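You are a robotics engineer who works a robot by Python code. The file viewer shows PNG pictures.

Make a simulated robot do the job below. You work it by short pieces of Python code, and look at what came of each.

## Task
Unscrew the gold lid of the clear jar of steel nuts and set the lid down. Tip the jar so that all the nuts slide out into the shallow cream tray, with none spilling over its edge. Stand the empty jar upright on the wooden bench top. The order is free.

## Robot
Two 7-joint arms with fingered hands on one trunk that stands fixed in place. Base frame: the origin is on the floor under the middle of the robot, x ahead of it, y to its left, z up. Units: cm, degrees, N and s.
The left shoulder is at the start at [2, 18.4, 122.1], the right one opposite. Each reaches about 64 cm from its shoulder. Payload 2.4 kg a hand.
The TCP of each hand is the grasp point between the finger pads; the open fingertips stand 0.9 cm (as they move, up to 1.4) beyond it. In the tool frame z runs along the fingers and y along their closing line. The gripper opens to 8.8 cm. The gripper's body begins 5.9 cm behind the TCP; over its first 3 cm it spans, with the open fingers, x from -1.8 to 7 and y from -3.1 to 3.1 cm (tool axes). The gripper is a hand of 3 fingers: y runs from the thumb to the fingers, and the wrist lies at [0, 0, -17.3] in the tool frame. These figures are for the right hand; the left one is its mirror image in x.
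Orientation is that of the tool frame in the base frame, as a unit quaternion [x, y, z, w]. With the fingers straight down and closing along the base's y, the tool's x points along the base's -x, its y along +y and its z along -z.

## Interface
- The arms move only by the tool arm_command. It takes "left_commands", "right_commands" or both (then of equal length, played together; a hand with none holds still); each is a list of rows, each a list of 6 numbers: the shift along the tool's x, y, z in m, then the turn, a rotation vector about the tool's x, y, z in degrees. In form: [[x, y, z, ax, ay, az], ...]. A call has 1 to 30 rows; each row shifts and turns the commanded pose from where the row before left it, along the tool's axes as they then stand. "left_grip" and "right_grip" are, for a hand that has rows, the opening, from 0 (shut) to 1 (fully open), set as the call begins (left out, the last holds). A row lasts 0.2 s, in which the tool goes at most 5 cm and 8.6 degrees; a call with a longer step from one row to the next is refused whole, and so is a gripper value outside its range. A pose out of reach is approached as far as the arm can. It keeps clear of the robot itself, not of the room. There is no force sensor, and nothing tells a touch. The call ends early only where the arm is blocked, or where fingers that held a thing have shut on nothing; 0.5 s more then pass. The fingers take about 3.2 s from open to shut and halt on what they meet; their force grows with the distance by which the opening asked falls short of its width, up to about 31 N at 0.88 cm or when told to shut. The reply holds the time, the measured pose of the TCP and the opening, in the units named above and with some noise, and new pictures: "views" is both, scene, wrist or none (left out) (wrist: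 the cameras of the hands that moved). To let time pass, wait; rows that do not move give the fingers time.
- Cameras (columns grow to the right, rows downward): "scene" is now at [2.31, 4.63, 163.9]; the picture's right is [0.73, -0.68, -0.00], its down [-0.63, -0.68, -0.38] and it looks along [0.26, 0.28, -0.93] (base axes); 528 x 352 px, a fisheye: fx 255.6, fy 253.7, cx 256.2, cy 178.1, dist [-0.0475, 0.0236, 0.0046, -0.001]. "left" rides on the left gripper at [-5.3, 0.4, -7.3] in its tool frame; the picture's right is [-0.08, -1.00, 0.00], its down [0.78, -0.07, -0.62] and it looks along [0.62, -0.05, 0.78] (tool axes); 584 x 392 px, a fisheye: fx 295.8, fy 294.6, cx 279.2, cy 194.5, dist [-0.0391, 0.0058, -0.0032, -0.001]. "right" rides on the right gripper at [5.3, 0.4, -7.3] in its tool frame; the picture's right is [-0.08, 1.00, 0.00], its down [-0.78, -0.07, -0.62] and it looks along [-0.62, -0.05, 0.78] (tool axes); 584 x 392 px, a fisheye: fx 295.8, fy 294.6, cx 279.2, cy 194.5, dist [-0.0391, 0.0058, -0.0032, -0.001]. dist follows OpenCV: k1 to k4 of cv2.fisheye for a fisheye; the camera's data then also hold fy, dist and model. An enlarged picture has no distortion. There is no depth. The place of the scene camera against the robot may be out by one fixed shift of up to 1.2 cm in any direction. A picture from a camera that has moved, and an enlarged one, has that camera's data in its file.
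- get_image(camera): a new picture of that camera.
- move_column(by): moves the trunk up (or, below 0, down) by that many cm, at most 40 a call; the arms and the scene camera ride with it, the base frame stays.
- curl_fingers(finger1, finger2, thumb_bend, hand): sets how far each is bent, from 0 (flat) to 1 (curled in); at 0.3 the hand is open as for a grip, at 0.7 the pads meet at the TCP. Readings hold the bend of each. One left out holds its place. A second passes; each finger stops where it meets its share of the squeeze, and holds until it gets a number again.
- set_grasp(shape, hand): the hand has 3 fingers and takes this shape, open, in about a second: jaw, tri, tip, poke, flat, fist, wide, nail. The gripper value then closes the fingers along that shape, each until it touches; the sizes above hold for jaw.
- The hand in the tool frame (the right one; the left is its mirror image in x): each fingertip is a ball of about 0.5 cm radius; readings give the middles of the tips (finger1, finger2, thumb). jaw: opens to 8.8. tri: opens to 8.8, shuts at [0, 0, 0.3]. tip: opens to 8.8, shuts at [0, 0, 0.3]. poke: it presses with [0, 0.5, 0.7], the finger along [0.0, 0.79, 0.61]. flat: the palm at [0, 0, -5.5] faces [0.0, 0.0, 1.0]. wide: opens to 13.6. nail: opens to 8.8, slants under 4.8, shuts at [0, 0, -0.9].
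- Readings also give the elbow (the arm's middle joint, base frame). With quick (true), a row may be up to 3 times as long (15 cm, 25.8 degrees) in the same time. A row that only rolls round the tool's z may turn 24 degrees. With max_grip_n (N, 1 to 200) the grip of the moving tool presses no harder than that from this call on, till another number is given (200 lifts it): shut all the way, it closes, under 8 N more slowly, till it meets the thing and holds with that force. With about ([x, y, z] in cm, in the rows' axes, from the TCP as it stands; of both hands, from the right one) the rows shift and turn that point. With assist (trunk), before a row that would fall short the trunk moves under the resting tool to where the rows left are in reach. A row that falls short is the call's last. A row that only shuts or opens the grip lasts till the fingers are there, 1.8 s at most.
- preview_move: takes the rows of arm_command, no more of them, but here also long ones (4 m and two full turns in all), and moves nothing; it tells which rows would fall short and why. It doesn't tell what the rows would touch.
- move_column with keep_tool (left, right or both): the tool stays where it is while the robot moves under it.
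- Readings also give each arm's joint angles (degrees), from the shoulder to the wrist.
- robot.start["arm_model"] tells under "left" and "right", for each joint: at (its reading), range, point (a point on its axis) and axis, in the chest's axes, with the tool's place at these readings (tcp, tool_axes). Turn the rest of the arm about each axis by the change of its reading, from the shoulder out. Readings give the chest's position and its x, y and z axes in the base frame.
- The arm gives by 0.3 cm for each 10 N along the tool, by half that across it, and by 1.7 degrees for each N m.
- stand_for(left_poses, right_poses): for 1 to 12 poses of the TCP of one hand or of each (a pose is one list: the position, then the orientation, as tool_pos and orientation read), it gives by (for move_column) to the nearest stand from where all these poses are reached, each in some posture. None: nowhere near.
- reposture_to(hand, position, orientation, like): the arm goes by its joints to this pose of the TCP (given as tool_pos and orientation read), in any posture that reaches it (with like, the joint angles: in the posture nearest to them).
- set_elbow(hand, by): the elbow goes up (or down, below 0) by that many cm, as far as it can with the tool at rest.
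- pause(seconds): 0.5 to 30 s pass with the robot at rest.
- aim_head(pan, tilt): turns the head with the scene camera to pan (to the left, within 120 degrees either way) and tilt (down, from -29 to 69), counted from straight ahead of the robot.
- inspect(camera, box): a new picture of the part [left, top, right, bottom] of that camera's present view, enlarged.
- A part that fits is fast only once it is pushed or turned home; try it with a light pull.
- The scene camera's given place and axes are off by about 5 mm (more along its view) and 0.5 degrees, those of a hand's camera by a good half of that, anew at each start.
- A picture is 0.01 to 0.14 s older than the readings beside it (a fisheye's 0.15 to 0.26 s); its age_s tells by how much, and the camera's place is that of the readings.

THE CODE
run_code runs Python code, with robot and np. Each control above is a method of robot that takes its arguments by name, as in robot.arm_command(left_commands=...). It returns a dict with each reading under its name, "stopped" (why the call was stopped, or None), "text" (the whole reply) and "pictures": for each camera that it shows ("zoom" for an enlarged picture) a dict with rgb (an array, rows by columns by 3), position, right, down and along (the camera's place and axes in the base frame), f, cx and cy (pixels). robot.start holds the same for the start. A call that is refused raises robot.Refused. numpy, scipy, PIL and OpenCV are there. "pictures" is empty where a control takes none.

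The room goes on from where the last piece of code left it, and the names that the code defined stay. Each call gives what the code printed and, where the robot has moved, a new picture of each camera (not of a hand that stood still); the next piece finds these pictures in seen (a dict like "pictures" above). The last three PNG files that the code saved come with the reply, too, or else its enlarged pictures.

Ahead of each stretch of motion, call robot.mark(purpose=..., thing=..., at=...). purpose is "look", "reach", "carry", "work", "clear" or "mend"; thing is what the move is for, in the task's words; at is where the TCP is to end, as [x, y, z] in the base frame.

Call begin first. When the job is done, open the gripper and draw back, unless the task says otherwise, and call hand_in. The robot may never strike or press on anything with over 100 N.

Request:
begin()

```text
The code runs in /workdir/runs/start0.
time_s: 0.0
left_tool_pos: [23.8, 29.0, 124.34]
left_orientation: [0.0, 1.0, 0.0, -0.001]
left_gripper_width: 8.79
left_shape: jaw
left_bend: [0.3, 0.3, 0.3]
left_fingertips: [[-0.86, 4.92, 0.28], [0.79, 4.91, 0.28], [0.01, -5.03, 0.28]]
left_joint angles: [169.6, -15.8, -42.6, 108.5, 19.3, -75.3, 43.3]
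left_elbow: [8.06, 13.49, 144.75]
right_tool_pos: [27.53, 1.59, 117.97]
right_orientation: [0.0, 1.0, -0.001, 0.001]
right_gripper_width: 8.76
right_shape: jaw
right_bend: [0.3, 0.3, 0.3]
right_fingertips: [[0.79, 4.87, 0.44], [-0.82, 4.83, 0.43], [0.01, -4.99, 0.32]]
right_joint angles: [148.4, 0.0, 53.3, 95.1, -27.2, -67.1, -29.9]
right_elbow: [15.86, -16.43, 141.52]
trunk travel left (down, up): [-43.5, 39.5]
chest position: [-0.0, 0.05, 122.12]
chest axes: [[1.0, 0.0, -0.0002], [0.0, 1.0, -0.0001], [0.0002, 0.0001, 1.0]]
head pan, tilt: [47.2, 67.9]
at 0 s; pictures: scene, right, left
```

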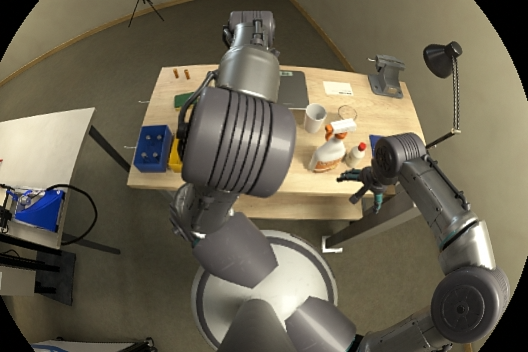

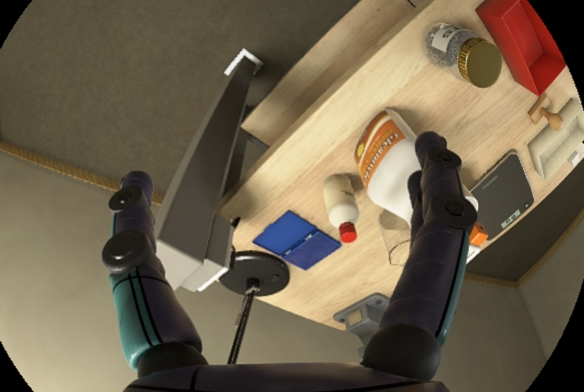

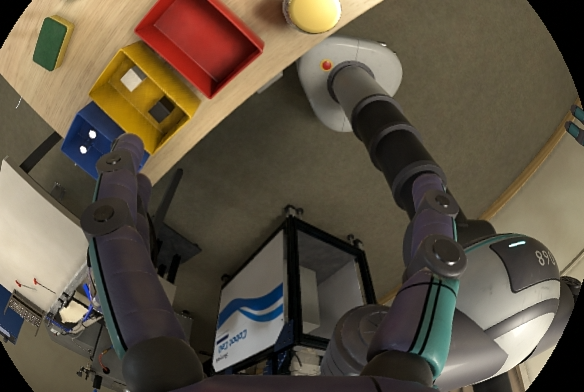

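```python
import json
s=robot.start
for k,v in s.items():
    if k=='pictures':
        for c,p in v.items():
            print(c,{kk:(vv if kk!='rgb' else vv.shape) for kk,vv in p.items()})
    else: print(k,v)
print([m for m in dir(robot) if not m.startswith('_')])
from PIL import Image
for c in ['scene','left','right']:
    im=Image.fromarray(s['pictures'][c]['rgb']); im.resize((im.width*2,im.height*2),Image.LANCZOS).save(f'{c}0.png')
```

```text
stopped None
text time_s: 0.0
left_tool_pos: [23.8, 29.0, 124.34]
left_orientation: [0.0, 1.0, 0.0, -0.001]
left_gripper_width: 8.79
left_shape: jaw
left_bend: [0.3, 0.3, 0.3]
left_fingertips: [[-0.86, 4.92, 0.28], [0.79, 4.91, 0.28], [0.01, -5.03, 0.28]]
left_joint angles: [169.6, -15.8, -42.6, 108.5, 19.3, -75.3, 43.3]
left_elbow: [8.06, 13.49, 144.75]
right_tool_pos: [27.53, 1.59, 117.97]
right_orientation: [0.0, 1.0, -0.001, 0.001]
right_gripper_width: 8.76
right_shape: jaw
right_bend: [0.3, 0.3, 0.3]
right_fingertips: [[0.79, 4.87, 0.44], [-0.82, 4.83, 0.43], [0.01, -4.99, 0.32]]
right_joint angles: [148.4, 0.0, 53.3, 95.1, -27.2, -67.1, -29.9]
right_elbow: [15.86, -16.43, 141.52]
trunk travel left (down, up): [-43.5, 39.5]
chest position: [-0.0, 0.05, 122.12]
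chest axes: [[1.0, 0.0, -0.0002], [0.0, 1.0, -0.0001], [0.0002, 0.0001, 1.0]]
head pan, tilt: [47.2, 67.9]
time_s 0.0
left_tool_pos [23.8, 29.0, 124.34]
left_orientation [0.0, 1.0, 0.0, -0.001]
left_gripper_width 8.79
left_shape jaw
left_bend [0.3, 0.3, 0.3]
left_fingertips [[-0.86, 4.92, 0.28], [0.79, 4.91, 0.28], [0.01, -5.03, 0.28]]
left_joint angles [169.6, -15.8, -42.6, 108.5, 19.3, -75.3, 43.3]
left_elbow [8.06, 13.49, 144.75]
right_tool_pos [27.53, 1.59, 117.97]
right_orientation [0.0, 1.0, -0.001, 0.001]
right_gripper_width 8.76
right_shape jaw
right_bend [0.3, 0.3, 0.3]
right_fingertips [[0.79, 4.87, 0.44], [-0.82, 4.83, 0.43], [0.01, -4.99, 0.32]]
right_joint angles [148.4, 0.0, 53.3, 95.1, -27.2, -67.1, -29.9]
right_elbow [15.86, -16.43, 141.52]
trunk travel left (down, up) [-43.5, 39.5]
chest position [-0.0, 0.05, 122.12]
chest axes [[1.0, 0.0, -0.0002], [0.0, 1.0, -0.0001], [0.0002, 0.0001, 1.0]]
head pan, tilt [47.2, 67.9]
scene {'position': array([  2.31,   4.63, 163.9 ]), 'right': array([ 7.343e-01, -6.789e-01, -1.000e-04]), 'down': array([-0.6289, -0.6802, -0.3767]), 'along': array([ 0.2556,  0.2767, -0.9263]), 'f': 255.6, 'cx': 256.2, 'cy': 178.1, 'fy': 253.7, 'dist': array([-0.0475,  0.0236,  0.0046, -0.001 ]), 'model': 'fisheye', 'age_s': 0.183, 'rgb': (352, 528, 3)}
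right {'position': array([ 22.26,   1.98, 125.27]), 'right': array([0.085 , 0.9964, 0.0014]), 'down': array([ 0.7803, -0.0674,  0.6218]), 'along': array([ 0.6196, -0.0518, -0.7832]), 'f': 295.8, 'cx': 279.2, 'cy': 194.5, 'fy': 294.6, 'dist': array([-0.0391,  0.0058, -0.0032, -0.001 ]), 'model': 'fisheye', 'age_s': 0.206, 'rgb': (392, 584, 3)}
left {'position': array([ 29.09,  29.42, 131.59]), 'right': array([ 8.440e-02, -9.964e-01,  6.000e-04]), 'down': array([-0.7812, -0.0657,  0.6209]), 'along': array([-0.6185, -0.0529, -0.7839]), 'f': 295.8, 'cx': 279.2, 'cy': 194.5, 'fy': 294.6, 'dist': array([-0.0391,  0.0058, -0.0032, -0.001 ]), 'model': 'fisheye', 'age_s': 0.203, 'rgb': (392, 584, 3)}
arm_model {'left': {'at': [169.6, -15.83, -42.56, 108.49, 19.31, -75.28, 43.32], 'range': [[-66.0, 170.0], [-23.0, 147.0], [-147.0, 147.0], [2.0, 144.0], [-164.0, 164.0], [-115.0, 115.0], [-172.0, 172.0]], 'point': [[1.98, 12.31, 0.02], [1.98, 18.42, 0.02], [3.22, 16.47, 6.81], [8.11, 13.6, 22.79], [13.86, 18.44, 23.38], [23.83, 29.0, 19.57], [23.83, 29.0, 14.07]], 'axis': [[0.0, -1.0, -0.0001], [-0.9836, 0.0, 0.1804], [-0.1735, 0.2729, -0.9463], [-0.6291, 0.7086, 0.3197], [-0.6636, -0.7037, 0.2539], [0.7276, -0.686, 0.0001], [-0.0003, -0.0001, 1.0]], 'slides': [False, False, False, False, False, False, False], 'tcp': [23.83, 29.0, 2.26], 'tool_axes': [[-1.0, 0.0, -0.0003], [0.0, 1.0, 0.0001], [0.0003, 0.0001, -1.0]]}, 'right': {'at': [148.42, -0.05, 53.35, 95.13, -27.19, -67.09, -29.89], 'range': [[-66.0, 170.0], [-23.0, 147.0], [-147.0, 147.0], [2.0, 144.0], [-164.0, 164.0], [-115.0, 115.0], [-172.0, 172.0]], 'point': [[1.98, -12.33, 0.02], [1.98, -18.44, 0.02], [5.73, -18.43, 6.14], [15.83, -16.32, 19.58], [20.56, -10.48, 18.99], [27.46, 1.51, 13.16], [27.47, 1.52, 7.66]], 'axis':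 [[0.0, -1.0, -0.0001], [0.852, 0.0, -0.5236], [0.5236, 0.0008, 0.852], [-0.6838, 0.5969, 0.4197], [0.4594, 0.799, -0.388], [0.8673, -0.4978, 0.0017], [0.0022, 0.0003, -1.0]], 'slides': [False, False, False, False, False, False, False], 'tcp': [27.5, 1.52, -4.14], 'tool_axes': [[-1.0, -0.0006, -0.0022], [-0.0006, 1.0, 0.0003], [0.0022, 0.0003, -1.0]]}}
['Refused', 'start']
at 0 s; pictures: scene0.png, left0.png, right0.png
```

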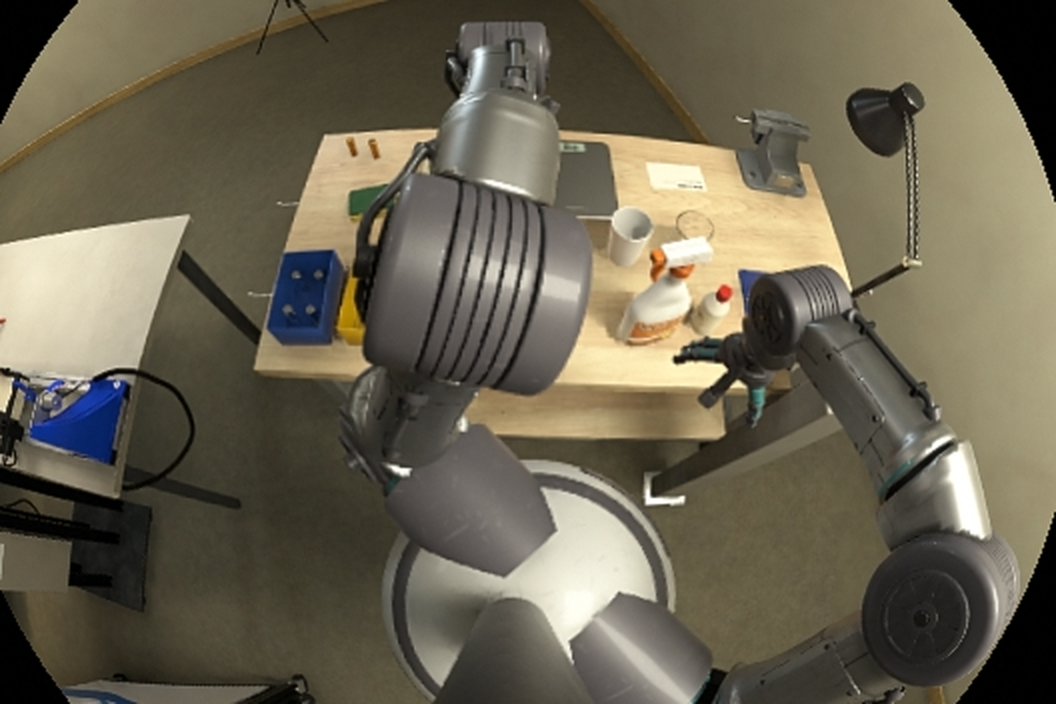

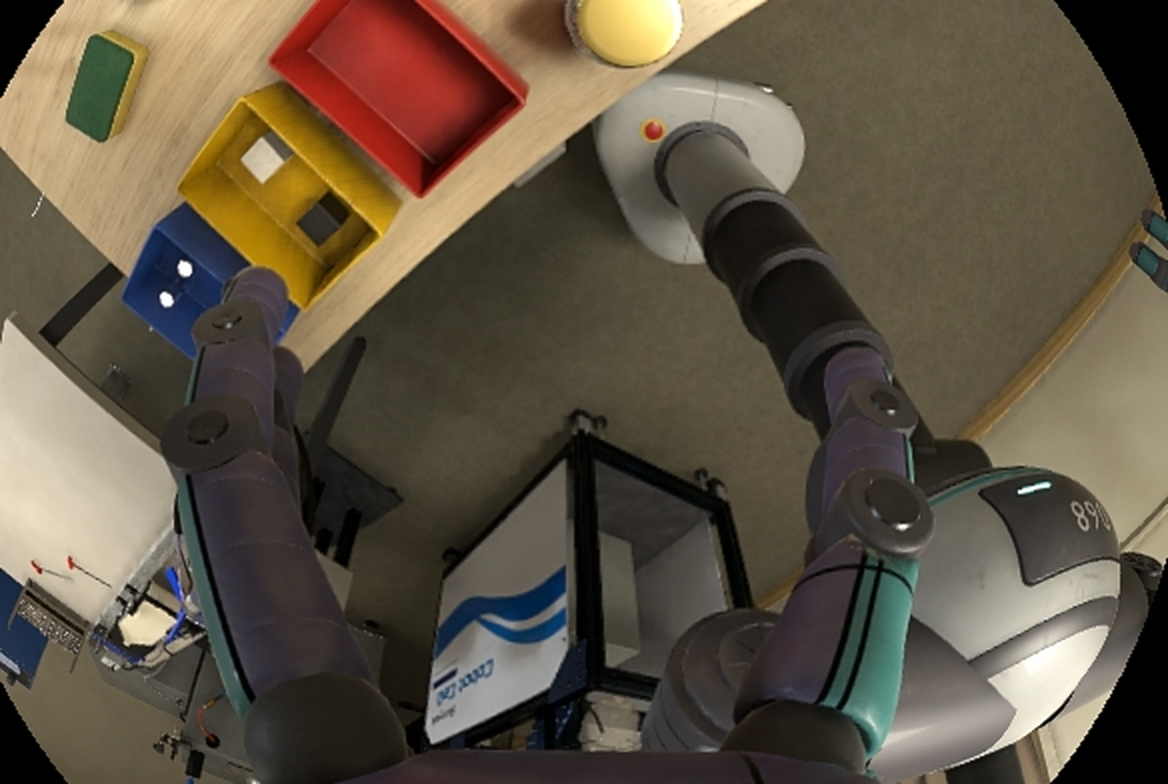

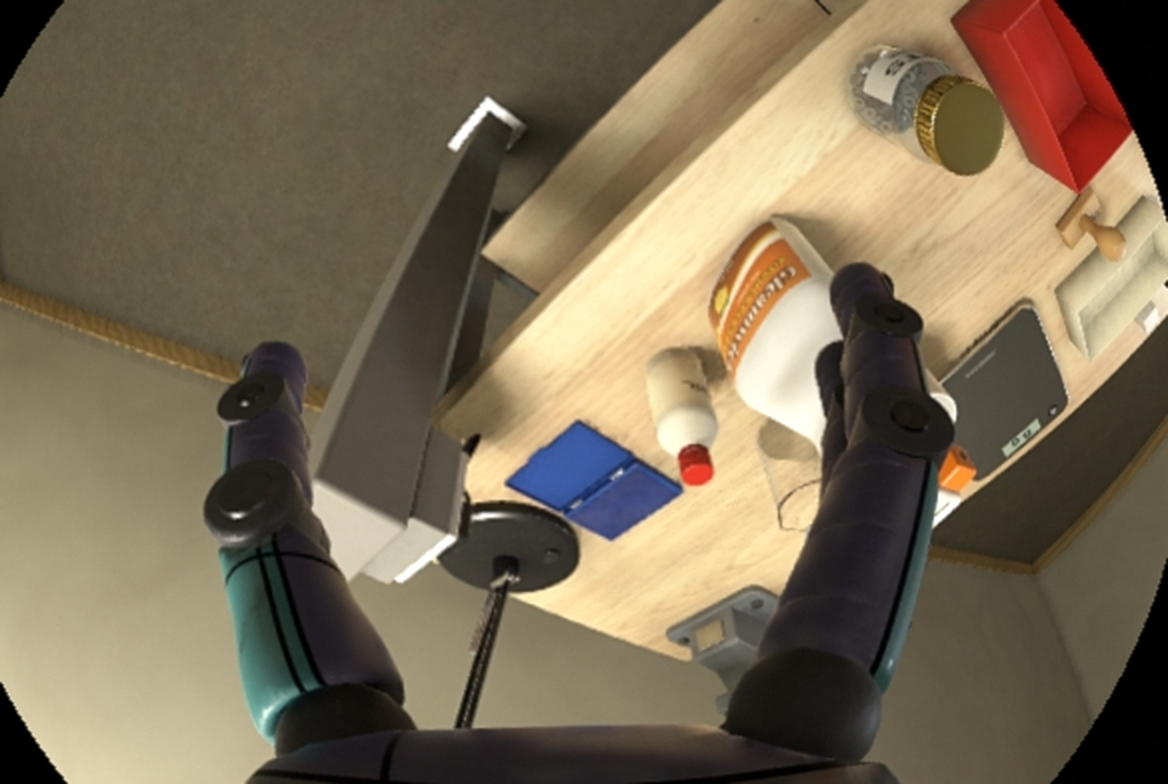

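```python
import cv2
from scipy.spatial.transform import Rotation as Rot
def ray(p,u,v):
    if p.get('model')=='fisheye':
        K=np.array([[p['f'],0,p['cx']],[0,p['fy'],p['cy']],[0,0,1.]])
        xd=(u-p['cx'])/p['f']; yd=(v-p['cy'])/p['fy']; td=np.hypot(xd,yd); k=p['dist']; t=td
        for i in range(30):
            t=t-(t*(1+k[0]*t**2+k[1]*t**4+k[2]*t**6+k[3]*t**8)-td)/(1+3*k[0]*t**2+5*k[1]*t**4+7*k[2]*t**6+9*k[3]*t**8)
        d=np.array([np.sin(t)*xd/max(td,1e-9),np.sin(t)*yd/max(td,1e-9),np.cos(t)])
    else:
        d=np.array([(u-p['cx'])/p['f'],(v-p['cy'])/p.get('fy',p['f']),1.])
    d=d[0]*np.array(p['right'])+d[1]*np.array(p['down'])+d[2]*np.array(p['along'])
    return np.array(p['position'],float),d/np.linalg.norm(d)
def proj(p,X):
    X=np.atleast_2d(np.array(X,float))-p['position']
    x=X@p['right'];y=X@p['down'];z=X@p['along']
    if p.get('model')=='fisheye':
        r=np.hypot(x,y);t=np.arctan2(r,z);k=p['dist'];td=t*(1+k[0]*t**2+k[1]*t**4+k[2]*t**6+k[3]*t**8)
        return np.c_[p['cx']+p['f']*td*x/r,p['cy']+p['fy']*td*y/r]
    return np.c_[p['cx']+p['f']*x/z,p['cy']+p.get('fy',p['f'])*y/z]
def onz(p,u,v,z):
    o,d=ray(p,u,v); return o+d*(z-o[2])/d[2]
def tri(*rs):
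    A=np.zeros((3,3));b=np.zeros(3)
    for o,d in rs:
        M=np.eye(3)-np.outer(d,d);A+=M;b+=M@o
    X=np.linalg.solve(A,b)
    return X,[round(float(np.linalg.norm(np.cross(X-o,d))),2) for o,d in rs]
np.set_printoptions(precision=2,suppress=True)
Z={}
def zoom(name,cam,box):
    r=robot.inspect(camera=cam,box=box); p=r['pictures']['zoom']; Z[name]=p
    Image.fromarray(p['rgb']).save(name+'.png'); print(name,p['rgb'].shape,p['f'],p['cx'],p['cy']); return p
zoom('rjar','right',[405,5,525,105])
zoom('ljar','left',[265,0,365,70])
zoom('rtray','right',[484,80,584,200])
```

```text
rjar (584, 584, 3) 536.4 -254.8 707.4
ljar (584, 584, 3) 1383.8 79.7 1179.2
rtray (584, 584, 3) 268.1 8.9 574.7
at 0 s; pictures: rjar.png, ljar.png, rtray.png
```

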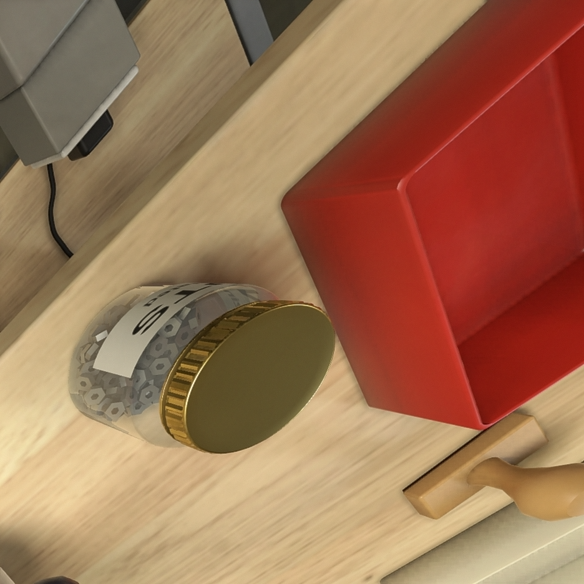

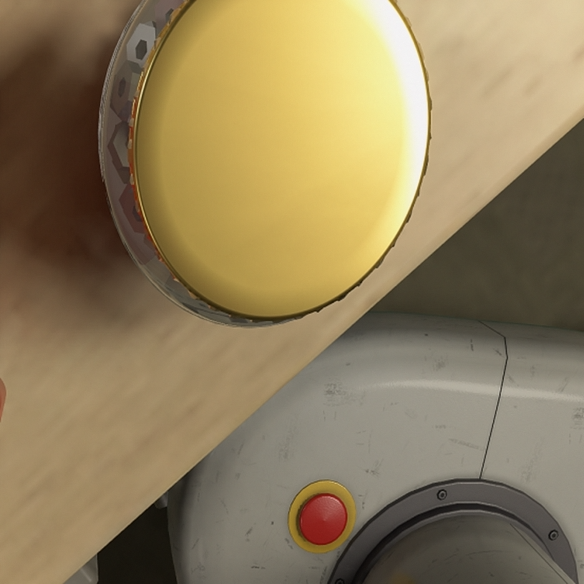

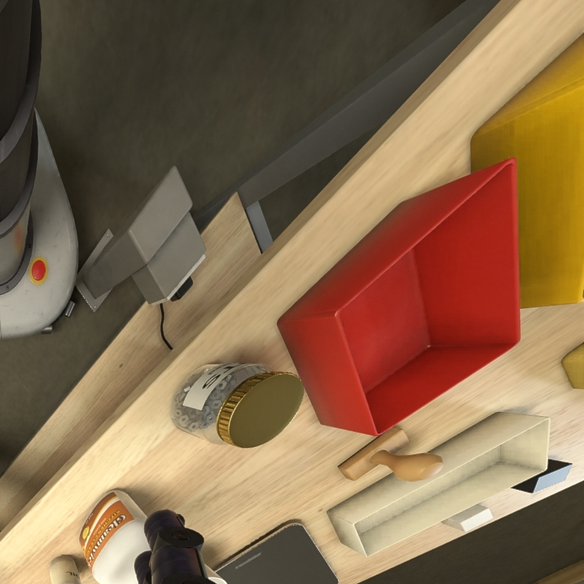

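```python
from scipy.optimize import least_squares
def fitcirc(obs,x0):
    def res(x):
        return [np.hypot(*(onz(p,u,v,x[2])[:2]-x[:2]))-x[3] for p,pts in obs for u,v in pts]
    r=least_squares(res,x0); return r.x,np.abs(r.fun).max()
lp=[(141,130),(150,200),(190,283),(260,316),(330,299),(390,240),(424,160),(426,100),(410,35),(390,0),(195,0),(160,55)]
rp=[(186,420),(200,447),(225,452),(270,435),(310,395),(333,345),(325,315),(300,305),(260,315),(220,345),(195,385)]
print(fitcirc([(Z['ljar'],lp),(Z['rjar'],rp)],[28,25,95,3]))
P=s['pictures']
S,L,R=P['scene'],P['left'],P['right']
# red bin top corners
print('red near right top',tri(ray(L,527/2,93/2),ray(Z['rtray'],336,311)))
print('red near left top',tri(ray(L,420/2,196/2),ray(Z['rtray'],514,158)))
print('red far left top',tri(ray(L,270/2,62/2),ray(Z['rtray'],520,343)))
print('glue cap',tri(ray(S,724/2,291/2),ray(R,697/2,471/2)))
print('scale corner far right',tri(ray(S,609/2,144/2),ray(R,978/2,481/2)))
print('blue pad corner',tri(ray(S,739/2,270/2),ray(R,683/2,490/2)))
print('sponge',tri(ray(S,350/2,191/2),ray(L,66/2,119/2)))
print('blue bin far left top',tri(ray(S,284/2,252/2),ray(L,122/2,298/2)))
zoom('s1','scene',[260,50,420,210])
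zoom('s2','scene',[110,50,270,210])
zoom('l2','left',[0,0,300,200])
```

```text
(array([28.18, 25.23, 96.55,  2.91]), np.float64(0.25181861075739054))
red near right top (array([21.85, 31.  , 92.18]), [0.65, 0.65])
red near left top (array([14.45, 38.01, 92.52]), [0.3, 0.3])
red far left top (array([25.11, 48.9 , 92.76]), [0.21, 0.21])
glue cap (array([55.64,  9.98, 94.41]), [0.07, 0.07])
scale corner far right (array([72.65, 50.42, 86.63]), [0.47, 0.47])
blue pad corner (array([71.74, 11.67, 82.32]), [0.02, 0.02])
sponge (array([23.52, 75.58, 88.56]), [0.33, 0.33])
blue bin far left top (array([ 5.35, 69.4 , 92.12]), [0.4, 0.4])
s1 (528, 528, 3) 622.3 -9.6 428.7
s2 (528, 528, 3) 661.3 488.2 431.4
l2 (584, 584, 3) 262.0 561.6 561.6
at 0 s; pictures: s1.png, s2.png, l2.png
```

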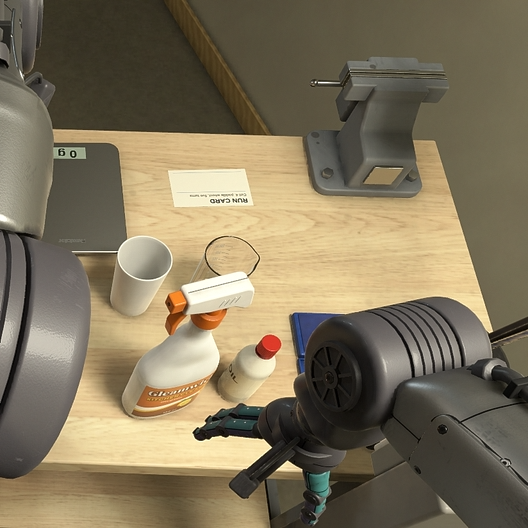

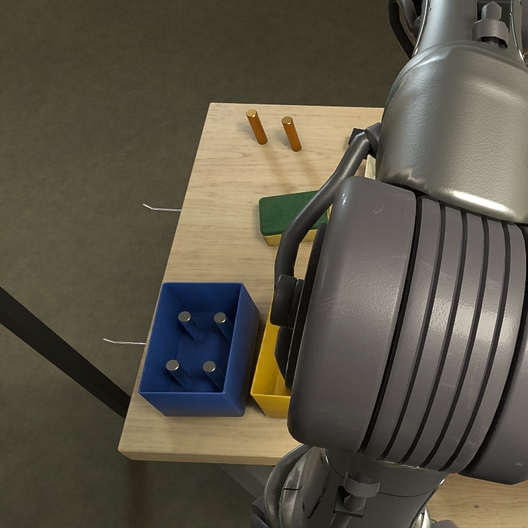

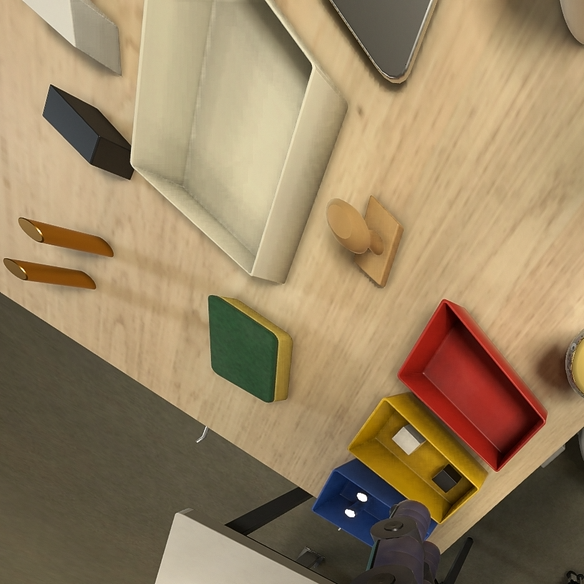

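```python
l2,rt=Z['l2'],Z['rtray']
print('tray near right top',tri(ray(l2,313,63),ray(rt,353,524)))
print('tray near right bottom',tri(ray(l2,348,105),ray(rt,327,511)))
print('tray near left top',tri(ray(l2,250,275),ray(rt,549,418)))
print('tray near left bottom',tri(ray(l2,283,283),ray(rt,500,412)))
print('tray far left top',tri(ray(l2,131,163),ray(rt,548,470)))
print('stamp knob',tri(ray(l2,343,220),ray(rt,425,467)))
print('stamp corner',tri(ray(l2,403,227),ray(rt,338,467)))
print('red far right top',tri(ray(l2,444,299),ray(rt,375,434)))
print('red near right top',tri(ray(l2,547,420),ray(rt,336,311)))
print('red near left top',tri(ray(l2,498,470),ray(rt,514,158)))
print('red far left top',tri(ray(l2,398,375),ray(rt,520,343)))
s2=Z['s2']
print('dowel R base',tri(ray(l2,108,250),ray(s2,296,148)))
print('dowel L base',tri(ray(l2,90,282),ray(s2,262,141)))
print('dowel R top',tri(ray(l2,31,230),ray(s2,286,120)))
print('dowel L top',tri(ray(l2,15,269),ray(s2,251,113)))
zoom('r2','right',[300,0,584,280])
zoom('l3','left',[180,0,460,100])
zoom('rjar2','right',[420,18,505,92])
```

```text
tray near right top (array([45.63, 51.2 , 89.6 ]), [0.28, 0.28])
tray near right bottom (array([45.45, 51.05, 85.5 ]), [0.28, 0.28])
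tray near left top (array([32.81, 63.89, 89.74]), [0.16, 0.16])
tray near left bottom (array([32.73, 63.47, 85.97]), [0.24, 0.24])
tray far left top (array([39.18, 69.85, 90.14]), [0.25, 0.25])
stamp knob (array([36.82, 50.92, 92.08]), [0.45, 0.45])
stamp corner (array([38.33, 47.94, 85.69]), [0.31, 0.31])
red far right top (array([32.39, 42.49, 91.84]), [0.29, 0.29])
red near right top (array([21.63, 30.83, 92.44]), [0.43, 0.43])
red near left top (array([14.55, 37.7 , 92.78]), [0.34, 0.34])
red far left top (array([25.18, 49.06, 92.63]), [0.27, 0.27])
dowel R base (array([34.18, 82.93, 85.33]), [0.25, 0.25])
dowel L base (array([31.21, 87.91, 85.13]), [0.25, 0.25])
dowel R top (array([34.42, 83.64, 90.17]), [0.15, 0.15])
dowel L top (array([31.32, 88.07, 90.42]), [0.13, 0.13])
r2 (584, 584, 3) 136.1 291.8 291.8
l3 (584, 584, 3) 436.6 186.5 579.8
rjar2 (584, 584, 3) 834.1 -458.5 868.1
at 0 s; pictures: r2.png, l3.png, rjar2.png
```

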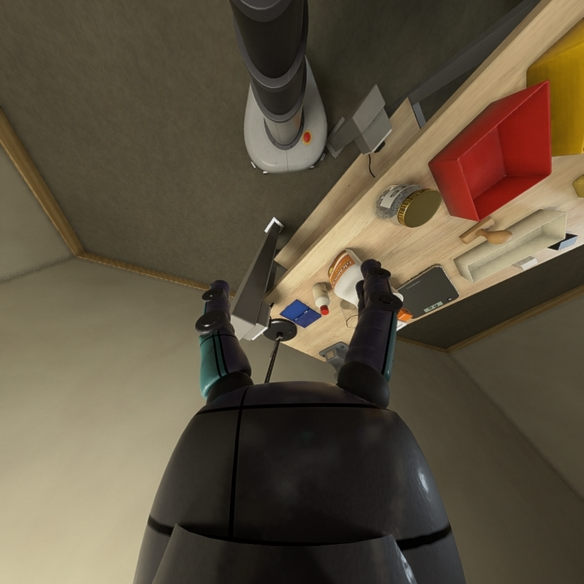

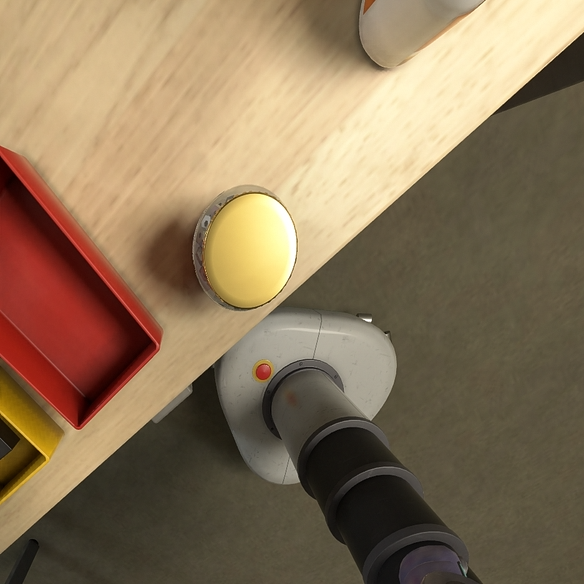

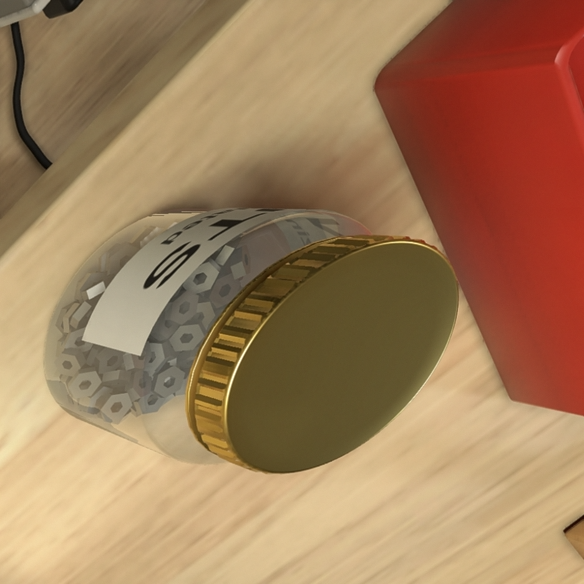

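```python
def ortho(p,z,xr=(0,80),yr=(-10,90),sc=10,name=None):
    # image: up=+x, left=+y
    xs=np.arange(xr[1],xr[0],-1/sc); ys=np.arange(yr[1],yr[0],-1/sc)
    X,Y=np.meshgrid(xs,ys,indexing='ij'); Pn=np.c_[X.ravel(),Y.ravel(),np.full(X.size,z)]
    uv=proj(p,Pn).astype(np.float32)
    if p.get('model')!='fisheye': uv[(Pn-p['position'])@p['along']<=0]=-1
    im=cv2.remap(p['rgb'],uv[:,0].reshape(X.shape),uv[:,1].reshape(X.shape),cv2.INTER_CUBIC)
    st=10 if sc<=15 else 5 if sc<40 else 1
    for x in range(int(np.ceil(xr[0]/st))*st,int(xr[1])+1,st):
        r=int((xr[1]-x)*sc); cv2.line(im,(0,r),(im.shape[1],r),(0,255,255),1); cv2.putText(im,f'x{x}',(2,r-2),0,0.45,(0,255,0),1)
    for y in range(int(np.ceil(yr[0]/st))*st,int(yr[1])+1,st):
        c=int((yr[1]-y)*sc); cv2.line(im,(c,0),(c,im.shape[0]),(0,255,255),1); cv2.putText(im,f'y{y}',(c+2,12),0,0.45,(0,255,0),1)
    if name: Image.fromarray(im).save(name)
    return im
def virt(p,target,f=2000,n=700,up=(0,0,1)):
    a=np.array(target,float)-p['position'];a/=np.linalg.norm(a)
    r=np.cross(a,up);r/=np.linalg.norm(r);d=np.cross(a,r)
    U,V=np.meshgrid(np.arange(n),np.arange(n))
    D=a+((U.ravel()-n/2)/f)[:,None]*r+((V.ravel()-n/2)/f)[:,None]*d
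    uv=proj(p,p['position']+D*30).astype(np.float32)
    im=cv2.remap(p['rgb'],uv[:,0].reshape(n,n),uv[:,1].reshape(n,n),cv2.INTER_CUBIC)
    return dict(rgb=im,position=p['position'],right=r,down=d,along=a,f=f,cx=n/2,cy=n/2)
ortho(l2,85.3,name='o1.png'); ortho(S,85.3,xr=(0,100),yr=(-20,100),sc=8,name='o2.png')
vj=virt(Z['rjar2'],[28.2,25.2,91]); Image.fromarray(vj['rgb']).save('vj.png')
```

```text
at 0 s; pictures: o1.png, o2.png, vj.png
```

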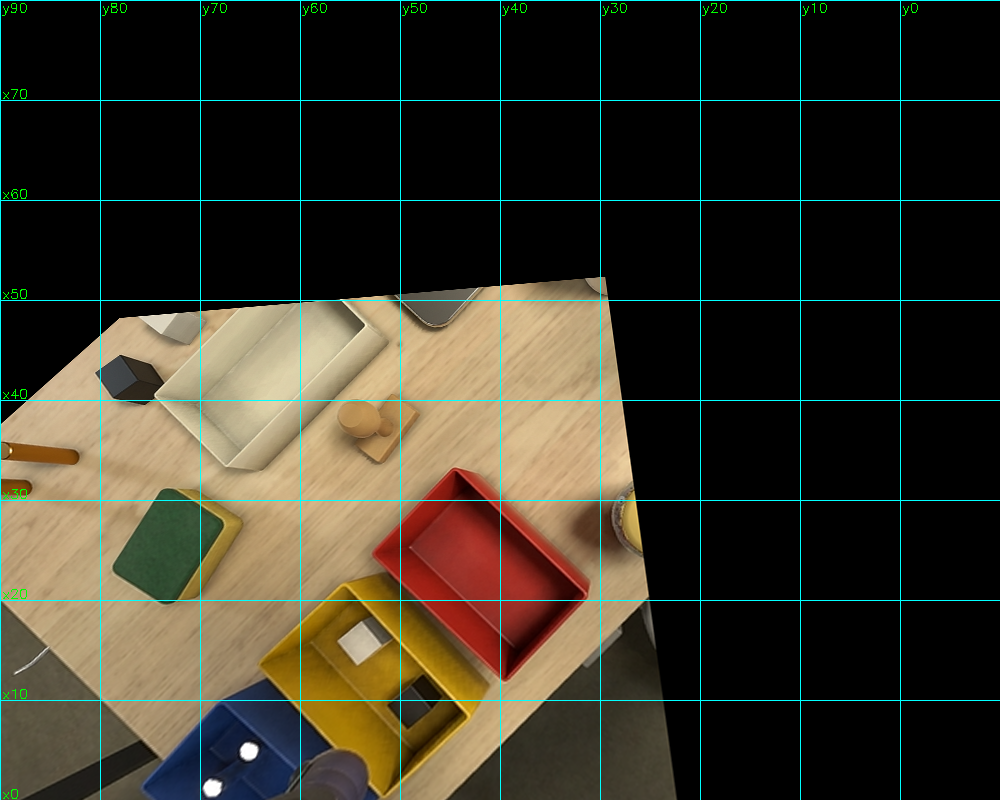

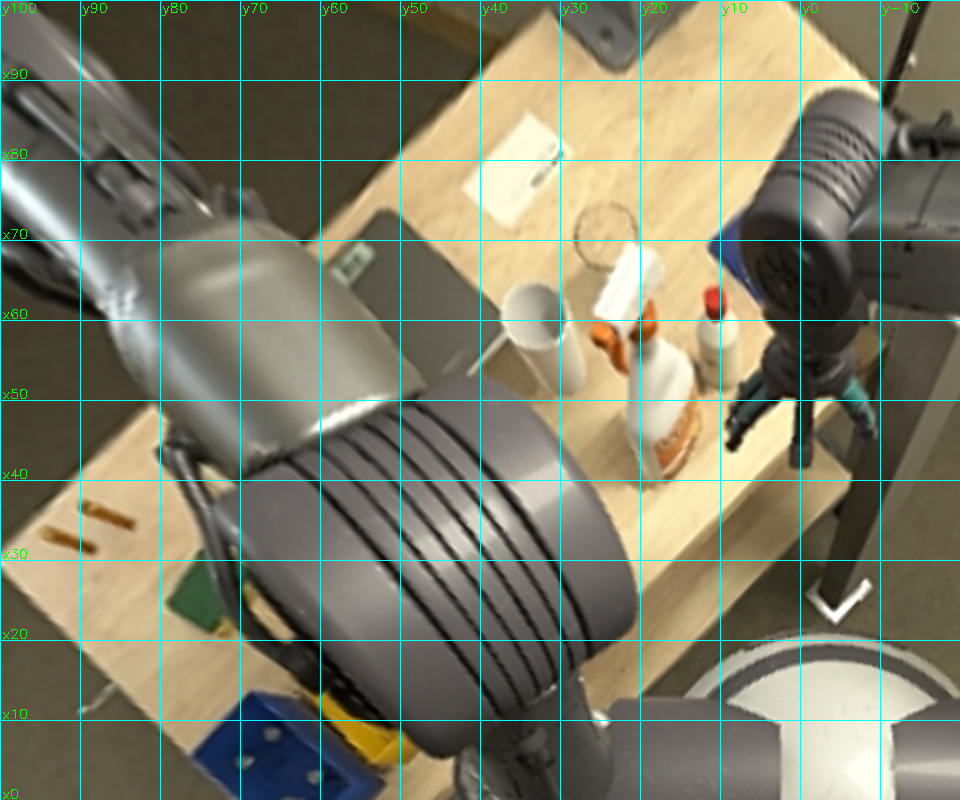

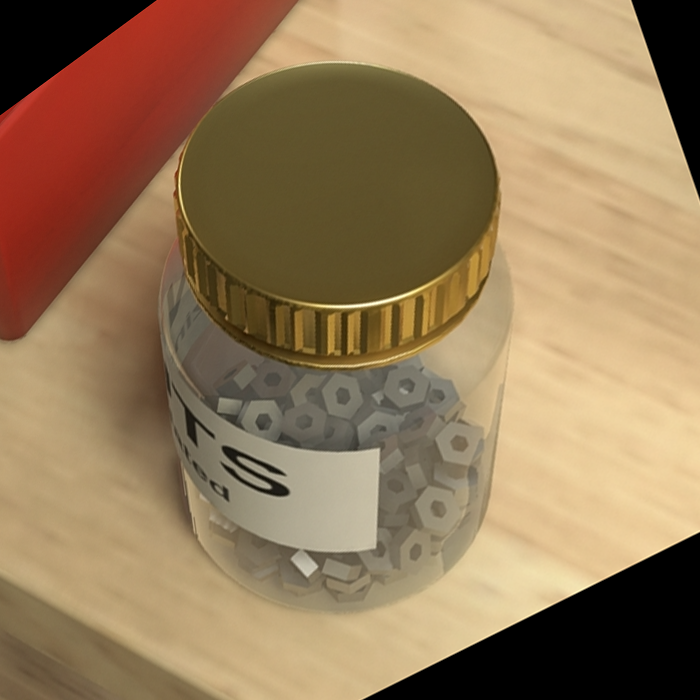

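```python
l3=Z['l3']
rp2=[(178,190),(498,190),(338,62),(338,306),(220,105),(455,105),(222,268),(455,268)]
x,e=fitcirc([(Z['ljar'],lp),(vj,rp2)],[28,25,95,3]);print(x,e)
JC=x[:2]
def draw_circ(p,im,c,z,r,col=(0,255,0)):
    t=np.linspace(0,2*np.pi,90);uv=proj(p,np.c_[c[0]+r*np.cos(t),c[1]+r*np.sin(t),np.full(90,z)])
    for a in uv: cv2.circle(im,(int(round(a[0])),int(round(a[1]))),1,col,-1)
def raxis(p,u,v,c):
    o,d=ray(p,u,v); t=((c-o[:2])@d[:2])/(d[:2]@d[:2]); X=o+t*d; return np.hypot(*(X[:2]-c)),X[2]
for uv in [(160,320),(514,310),(188,510),(488,510),(174,200),(502,200)]: print(uv,raxis(vj,*uv,JC))
def zfront(p,u,v,c,r):
    o,d=ray(p,u,v); a=d[:2]@d[:2];b=2*(o[:2]-c)@d[:2];cc=(o[:2]-c)@(o[:2]-c)-r*r
    t=(-b-np.sqrt(b*b-4*a*cc))/(2*a);return (o+t*d)[2]
print('lid bottom',zfront(vj,338,367,JC,3.05),'jar bottom',zfront(vj,338,613,JC,3.4),zfront(vj,338,613,JC,3.2))
im=vj['rgb'].copy()
for z,r in [(x[2],x[3]),(94.7,3.05),(92.8,3.45),(85.6,3.4)]: draw_circ(vj,im,JC,z,r)
Image.fromarray(im).save('vj.png')
zoom('l4','left',[0,0,584,60])
zoom('s3','scene',[290,90,390,190])
for uv in [(0,553),(584,38)]: print('edge',onz(l3,*uv,85.4))
```

```text
[28.24 25.22 96.51  2.93] 0.30916542974630845
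(160, 320) (np.float64(3.8721277680948134), np.float64(92.88790081145217))
(514, 310) (np.float64(3.278285871884239), np.float64(92.995531010253))
(188, 510) (np.float64(3.80995289777217), np.float64(85.37954014849566))
(488, 510) (np.float64(3.2046602046445245), np.float64(85.09187169007335))
(174, 200) (np.float64(3.3244933743831555), np.float64(96.46357653507158))
(502, 200) (np.float64(2.8256556801778334), np.float64(96.31595817119539))
lid bottom 94.75309165698155 jar bottom 85.63668506831468 85.25010788329524
l4 (584, 584, 3) 136.1 291.8 291.8
s3 (528, 528, 3) 1090.7 -145.5 458.6
edge [-4.99 50.58 85.4 ]
edge [41.81  3.3  85.4 ]
at 0 s; pictures: vj.png, l4.png, s3.png
```

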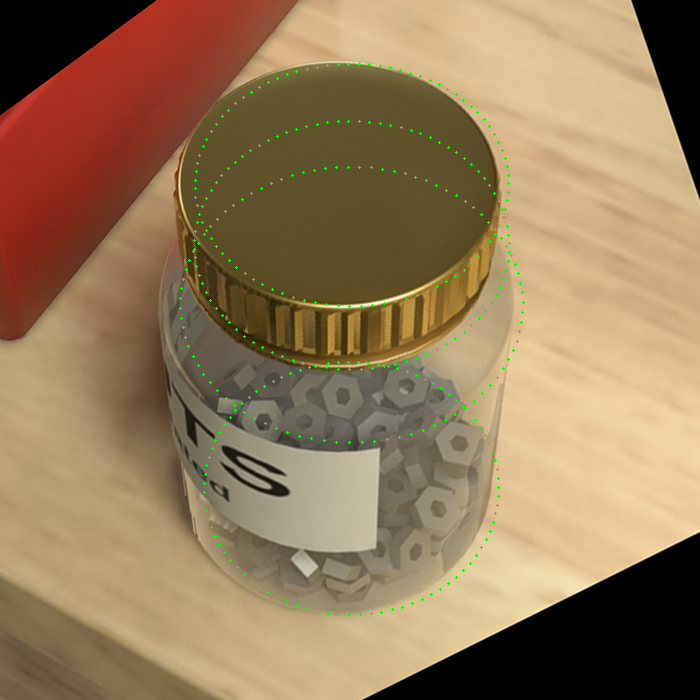

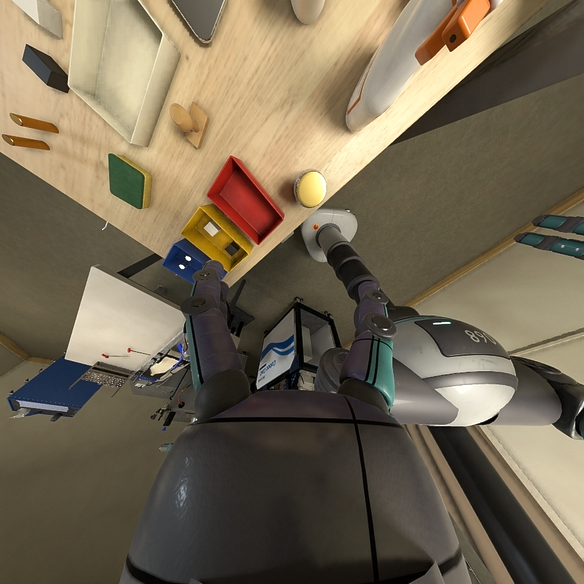

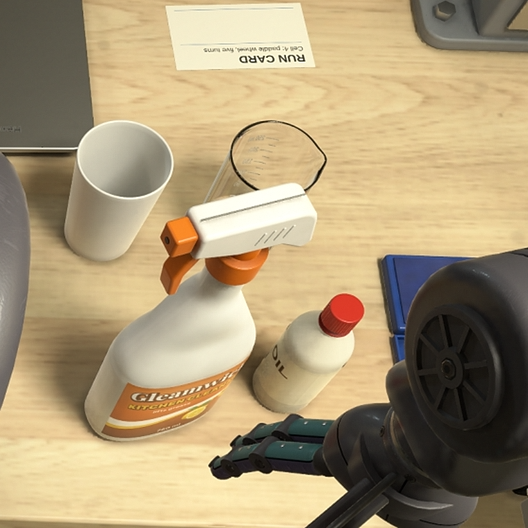

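```python
def pose(r,h): return np.array(r[h+'_tool_pos'],float),Rot.from_quat(r[h+'_orientation'])
pr,Rr=pose(s,'right')
def tool_plane(p,u,v,pp,RR,xv):
    o,d=ray(p,u,v);o=RR.inv().apply(o-pp);d=RR.inv().apply(d);return o+d*(xv-o[0])/d[0]
for n,uv,xv in [('thumb tip',(275,368),0),('thumb j2',(248,398),.7),('thumb j1',(247,503),.8),('thumb base',(345,740),0),('f tip',(860,292),.8),('f j2',(890,315),1.5),('f j1',(908,415),1.6),('f base',(805,715),.8),
  ('thumb inner a',(306,385),0),('thumb inner b',(305,450),0),('thumb inner c',(318,520),0),('thumb inner d',(352,605),0),('thumb inner e',(400,680),0)]:
    print(n,tool_plane(R,uv[0]/2,uv[1]/2,pr,Rr,xv))
l4=Z['l4'];s3=Z['s3']
print('spray nozzle',tri(ray(l4,478,12),ray(s3,178,237)))
print('spray trigger tip',tri(ray(l4,425,55),ray(s3,171,290)))
print('spray base',onz(l4,352,130,85.4),onz(s3,90,425,85.4),onz(s3,215,405,85.4))
AM=s['arm_model']
def fk(h,q,cz=122.12):
    m=AM[h];T=np.eye(4);pts=[]
    for i in range(7):
        a=np.array(m['axis'][i]);a/=np.linalg.norm(a);p=np.array(m['point'][i])
        pts.append((T@np.r_[p,1])[:3]+[0,0,cz])
        Ri=Rot.from_rotvec(a*np.radians(q[i]-m['at'][i])).as_matrix();Ti=np.eye(4);Ti[:3,:3]=Ri;Ti[:3,3]=p-Ri@p;T=T@Ti
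    return (T@np.r_[m['tcp'],1])[:3]+[0,0,cz],T[:3,:3]@np.array(m['tool_axes']).T,np.array(pts)
print(fk('left',[0,0,0,0,0,0,0]));print(fk('right',[0,0,0,0,0,0,0]))
zoom('shand','scene',[330,130,430,220])
zoom('lrh','left',[540,80,584,170])
```

```text
thumb tip [ 0.   -5.15  0.53]
thumb j2 [ 0.7  -4.6  -1.23]
thumb j1 [ 0.8  -3.61 -3.39]
thumb base [ 0.   -2.1  -5.81]
f tip [0.8  4.92 0.35]
f j2 [ 1.5   4.39 -1.47]
f j1 [ 1.6   3.58 -3.48]
f base [ 0.8   1.92 -5.96]
thumb inner a [ 0.   -4.27 -0.07]
thumb inner b [ 0.   -3.72 -1.66]
thumb inner c [ 0.   -3.09 -2.97]
thumb inner d [ 0.   -2.32 -4.2 ]
thumb inner e [ 0.   -1.62 -5.08]
spray nozzle (array([ 39.1 ,  17.58, 112.34]), [0.26, 0.26])
spray trigger tip (array([ 40.24,  16.94, 105.98]), [0.15, 0.15])
spray base [39.64 16.81 85.4 ] [39.51 17.59 85.4 ] [48.07 12.04 85.4 ]
(array([ 1.99, 18.43, 58.82]), array([[ 0.,  1.,  0.],
       [ 1., -0.,  0.],
       [ 0.,  0., -1.]]), array([[  1.98,  12.31, 122.14],
       [  1.98,  18.42, 122.14],
       [  1.99,  18.43, 114.97],
       [ -0.63,  18.43,  98.22],
       [  1.99,  18.43,  91.14],
       [  1.99,  18.42,  76.13],
       [  1.99,  18.42,  70.63]]))
(array([  2.  , -18.44,  58.84]), array([[-0.,  1.,  0.],
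       [ 1.,  0.,  0.],
       [ 0.,  0., -1.]]), array([[  1.98, -12.33, 122.14],
       [  1.98, -18.44, 122.14],
       [  1.99, -18.43, 114.96],
       [ -0.63, -18.44,  98.22],
       [  2.  , -18.44,  91.15],
       [  1.99, -18.44,  76.14],
       [  2.  , -18.43,  70.64]]))
shand (528, 528, 3) 970.7 -289.7 279.0
lrh (584, 584, 3) 288.8 -35.4 619.0
at 0 s; pictures: shand.png, lrh.png
```

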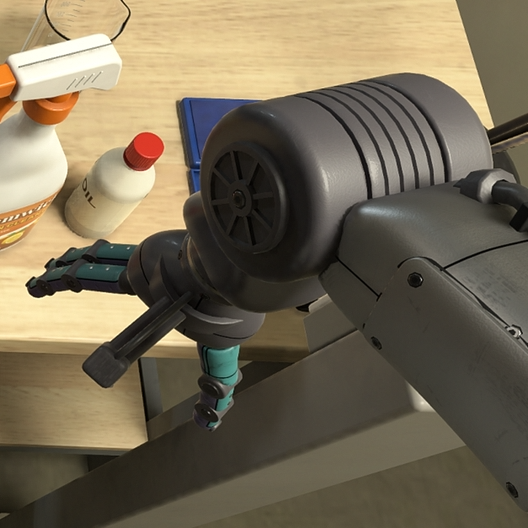

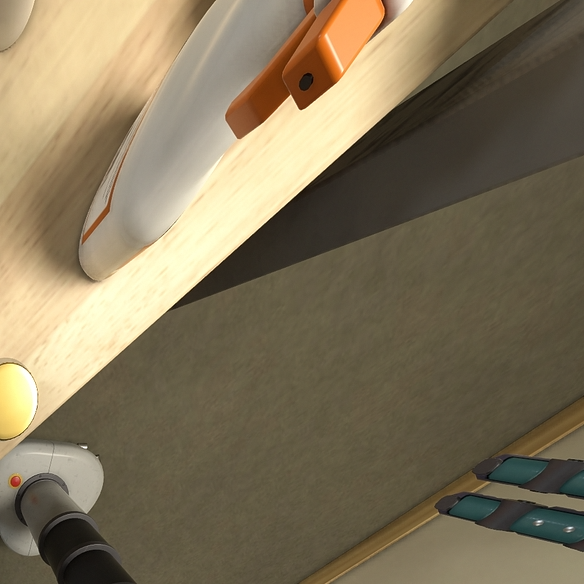

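```python
def Rside(h,head,pitch=0,roll=0):
    a=np.radians(head);b=np.radians(pitch)
    z=np.array([np.cos(a)*np.cos(b),np.sin(a)*np.cos(b),-np.sin(b)])
    up=np.array([np.cos(a)*np.sin(b),np.sin(a)*np.sin(b),np.cos(b)])
    x=up if h=='right' else -up
    return Rot.from_matrix(np.c_[x,np.cross(z,x),z])*Rot.from_euler('z',roll,degrees=True)
def Rdown(yaw): return Rot.from_euler('z',yaw,degrees=True)*Rot.from_quat([0,1,0,0])
def ik(h,p,RR,q0,cz,elbow=None,w=0.002):
    rg=np.array(AM[h]['range']);q0=np.clip(np.array(q0,float),rg[:,0]+.01,rg[:,1]-.01)
    def res(q):
        pp,Rm,pts=fk(h,q,cz)
        e=np.r_[pp-p,Rot.from_matrix(Rm@RR.as_matrix().T).as_rotvec()*20,(q-q0)*w]
        if elbow is not None: e=np.r_[e,(pts[3]-elbow)*0.02]
        return e
    r=least_squares(res,q0,bounds=(rg[:,0],rg[:,1]));return r.x,np.linalg.norm(r.fun[:6]),fk(h,r.x,cz)[2][3]
def allik(h,p,RR,cz,n=14):
    rg=np.array(AM[h]['range']);rng=np.random.default_rng(0);out=[]
    for i in range(n):
        q,e,el=ik(h,np.array(p,float),RR,rng.uniform(rg[:,0],rg[:,1]),cz,w=0.0003)
        if e<0.1: out.append((q,el))
    for q,el in sorted(out,key=lambda t:t[1][2]): print('  ',q.round(0),el.round(0))
for name,h,p,RR in [('R hold','right',[28.4,25.5,89.3],Rside('right',60)),('L lid','left',[28.2,25.2,96],Rdown(-170)),('L side','left',[28.4,25.5,89.3],Rside('left',45)),('L pour','left',[42.4,60.7,97],Rside('left',45))]:
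    print(name);allik(h,p,RR,112,24)
```

```text
R hold
   [  13.  -19.  123.   69.   30.    3. -119.] [ 8. -8. 91.]
   [ 14. -18. 121.  69. 164.  -2. 109.] [ 9. -9. 91.]
   [ 15. -18. 120.  69. -36.   3. -49.] [ 9. -9. 91.]
   [ 21. -15. 112.  69. 111.  -8. 172.] [ 11. -10.  91.]
   [ 21. -15. 112.  69. 111.  -8. 172.] [ 11. -10.  91.]
   [  30.  -13.  100.   69.  110.  -18. -172.] [ 14. -11.  93.]
   [ 34. -12.  96.  69. -69.  21.  12.] [ 15. -11.  93.]
   [ 40. -12.  88.  69. -65.  27.  18.] [ 17. -11.  94.]
   [ 43. -12.  83.  69. -63.  31.  22.] [ 17. -11.  95.]
   [ 49. -13.  75.  69. -59.  36.  27.] [ 19. -10.  97.]
   [ 55. -15.  67.  69. -55.  42.  33.] [ 20. -10.  98.]
   [  61.  -18.   59.   69.  131.  -47. -141.] [ 21.  -9. 100.]
   [ 68. -23.  49.  69. -42.  53.  47.] [ 21.  -7. 103.]
   [ 68. -23.  49.  69. -42.  53.  47.] [ 21.  -7. 103.]
L lid
   [ 53.  65. 137. 121.  84. 109. 149.] [ 12.  39. 107.]
   [ 60.  68. 128. 121.  86. 104. 149.] [ 12.  40. 108.]
   [  68.   70.  118.  121.  -92. -101.  -30.] [ 12.  40. 109.]
   [ 73.  71. 113. 121.  89.  99. 150.] [ 12.  40. 110.]
   [106.  71.  75. 121. -86. -87. -31.] [ 12.  40. 114.]
   [106.  71.  74. 121. -86. -87. -31.] [ 12.  40. 114.]
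   [ -66.  110. -115.  121.  -84.  -84.  -31.] [ 12.  40. 115.]
   [142.  59.  30. 121. 105.  68. 146.] [ 12.  38. 121.]
   [144.  57.  26. 121. 107.  65. 145.] [ 12.  38. 122.]
   [151.  46.  13. 121. -64. -53. -40.] [ 13.  35. 126.]
   [ 137.  -23.  -36.  121. -121.   48.   35.] [ 19.  11. 127.]
   [ 138.  -22.  -35.  121.   57.  -46. -144.] [ 19.  11. 128.]
   [153.  32.   3. 121. 131.  40. 128.] [ 14.  31. 129.]
   [153.  24.  -2. 121. 142.  35. 119.] [ 14.  28. 130.]
   [ 146.   -8.  -23.  121. -144.   34.   54.] [ 17.  16. 130.]
   [ 147.   -6.  -21.  121.   31.  -33. -122.] [ 17.  17. 131.]
   [153.  17.  -6. 121. 156.  31. 107.] [ 15.  26. 131.]
   [152.  14.  -9. 121. 164.  30. 100.] [ 15.  24. 131.]
   [152.  11. -11. 121.  -8. -29. -87.] [ 15.  23. 131.]
   [151.   7. -13. 121.   0. -29. -95.] [ 16.  22. 131.]
L side
   [-13.  25. 146. 121. -77.  86.  -5.] [-1. 27. 90.]
   [ -4.  35. 134. 121. -70.  98.  -1.] [ 2. 31. 91.]
   [ 15.  44. 110. 121. -59. 115.   7.] [ 8. 33. 94.]
   [ 15.  44. 110. 121. -59. 115.   7.] [ 8. 33. 94.]
   [ 15.  44. 110. 121. -59. 115.   7.] [ 8. 33. 94.]
   [  90.   -7.    9.  121. -121. -115.  -69.] [ 26.  15. 109.]
   [  90.   -8.    8.  121. -120. -114.  -68.] [ 26.  15. 109.]
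   [ 91. -23.  -2. 121.  70.  99. 119.] [ 24.   9. 110.]
L pour
   [  34.   32. -145.   51.    9.    6.  -97.] [15. 32. 97.]
   [  47.   22. -118.   51.   51.   16. -172.] [18. 30. 98.]
   [  47.   22. -118.   51.   51.   16. -172.] [18. 30. 98.]
   [  64.   19.  -86.   51. -137.  -30.  -23.] [ 21.  29. 102.]
   [ 34.  61. 147.  51. -46.  27.  27.] [ 11.  39. 102.]
   [ 34.  61. 147.  51. -46.  27.  27.] [ 11.  39. 102.]
   [  34.   61.  147.   51.  134.  -27. -153.] [ 11.  39. 102.]
   [ 42.  65. 128.  51. -42.  31.  36.] [ 11.  39. 104.]
   [  49.   66.  114.   51.  141.  -33. -139.] [ 12.  39. 105.]
   [ 78.  23. -61.  51.  31.  39. 136.] [ 22.  30. 106.]
   [ 67.  67.  81.  51. -32.  38.  52.] [ 12.  40. 107.]
   [ 70.  67.  76.  51. -31.  38.  54.] [ 13.  39. 107.]
   [ 71.  67.  75.  51. -31.  39.  54.] [ 13.  39. 107.]
   [ 78.  66.  61.  51. -27.  40.  59.] [ 13.  39. 108.]
   [  79.   66.   59.   51.  153.  -40. -120.] [ 13.  39. 108.]
   [  89.   32.  -36.   51. -164.  -44.  -64.] [ 21.  32. 110.]
   [  89.   32.  -36.   51. -164.  -44.  -64.] [ 21.  32. 110.]
   [ 92.  59.  26.  51. -16.  44.  74.] [ 16.  38. 110.]
   [ 93.  58.  25.  51. -16.  44.  74.] [ 16.  38. 110.]
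at 0 s; pictures: none, as the robot has not moved
```

```python
for uv in [(1120,560),(1100,500),(1050,468),(990,468),(880,335),(810,225),(750,150)]:
    print(uv,raxis(L,uv[0]/2,uv[1]/2,np.zeros(2)))
for z in [95,100,105,110]:
    pts=np.array([onz(S,u/2,v/2,z)[:2] for u,v in [(384,590),(400,530),(545,461),(620,490),(660,535),(677,600),(395,660)]])
    r=least_squares(lambda x:np.hypot(*(pts-x[:2]).T)-x[2],[0,0,12]);print(z,r.x)
def PQ(p,RR): return [float(v) for v in np.r_[p,RR.as_quat()]]
def hd(a): return np.array([np.cos(np.radians(a)),np.sin(np.radians(a)),0])
J=np.array([28.2,25.2,89.3])
def UW(u,w,z): return np.array([(u+w)/2**.5,(w-u)/2**.5,z])
def toUW(p): return np.array([(p[0]-p[1])/2**.5,(p[0]+p[1])/2**.5,p[2]])
for a in [50,60,70,80]:
    print(a,robot.stand_for(right_poses=[PQ(J+hd(a)*.5,Rside('right',a)),PQ(J-hd(a)*7,Rside('right',a))])['text'])
for a in [0,15,30,45]:
    print('L',a,robot.stand_for(left_poses=[PQ(J+hd(a)*.5,Rside('left',a)),PQ(J-hd(a)*7,Rside('left',a))])['text'])
print('pour',robot.stand_for(left_poses=[PQ(UW(-22,73,97),Rside('left',45,15,90)),PQ(UW(-17,74.5,98),Rside('left',45,15,165))])['text'])
```

```text
(1120, 560) (np.float64(12.437910773042642), np.float64(121.66104738068603))
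(1100, 500) (np.float64(13.256237849592395), np.float64(117.39826348420408))
(1050, 468) (np.float64(11.430465049682146), np.float64(112.52716994226319))
(990, 468) (np.float64(7.532367771409572), np.float64(108.61061878357361))
(880, 335) (np.float64(5.9713787849570465), np.float64(89.1845329035267))
(810, 225) (np.float64(7.753344067815842), np.float64(66.12251378900213))
(750, 150) (np.float64(9.417256132853076), np.float64(36.11766285379058))
95 [-1.07 -2.5  20.02]
100 [-0.82 -1.99 18.56]
105 [-0.58 -1.47 17.11]
110 [-0.33 -0.95 15.66]
50 by: -20.0
60 by: -20.0
70 by: -20.0
80 by: -30.0
L 0 by: 0.0
L 15 by: 0.0
L 30 by: 0.0
L 45 by: 0.0
pour by: -20.0
at 0 s; pictures: scene
```

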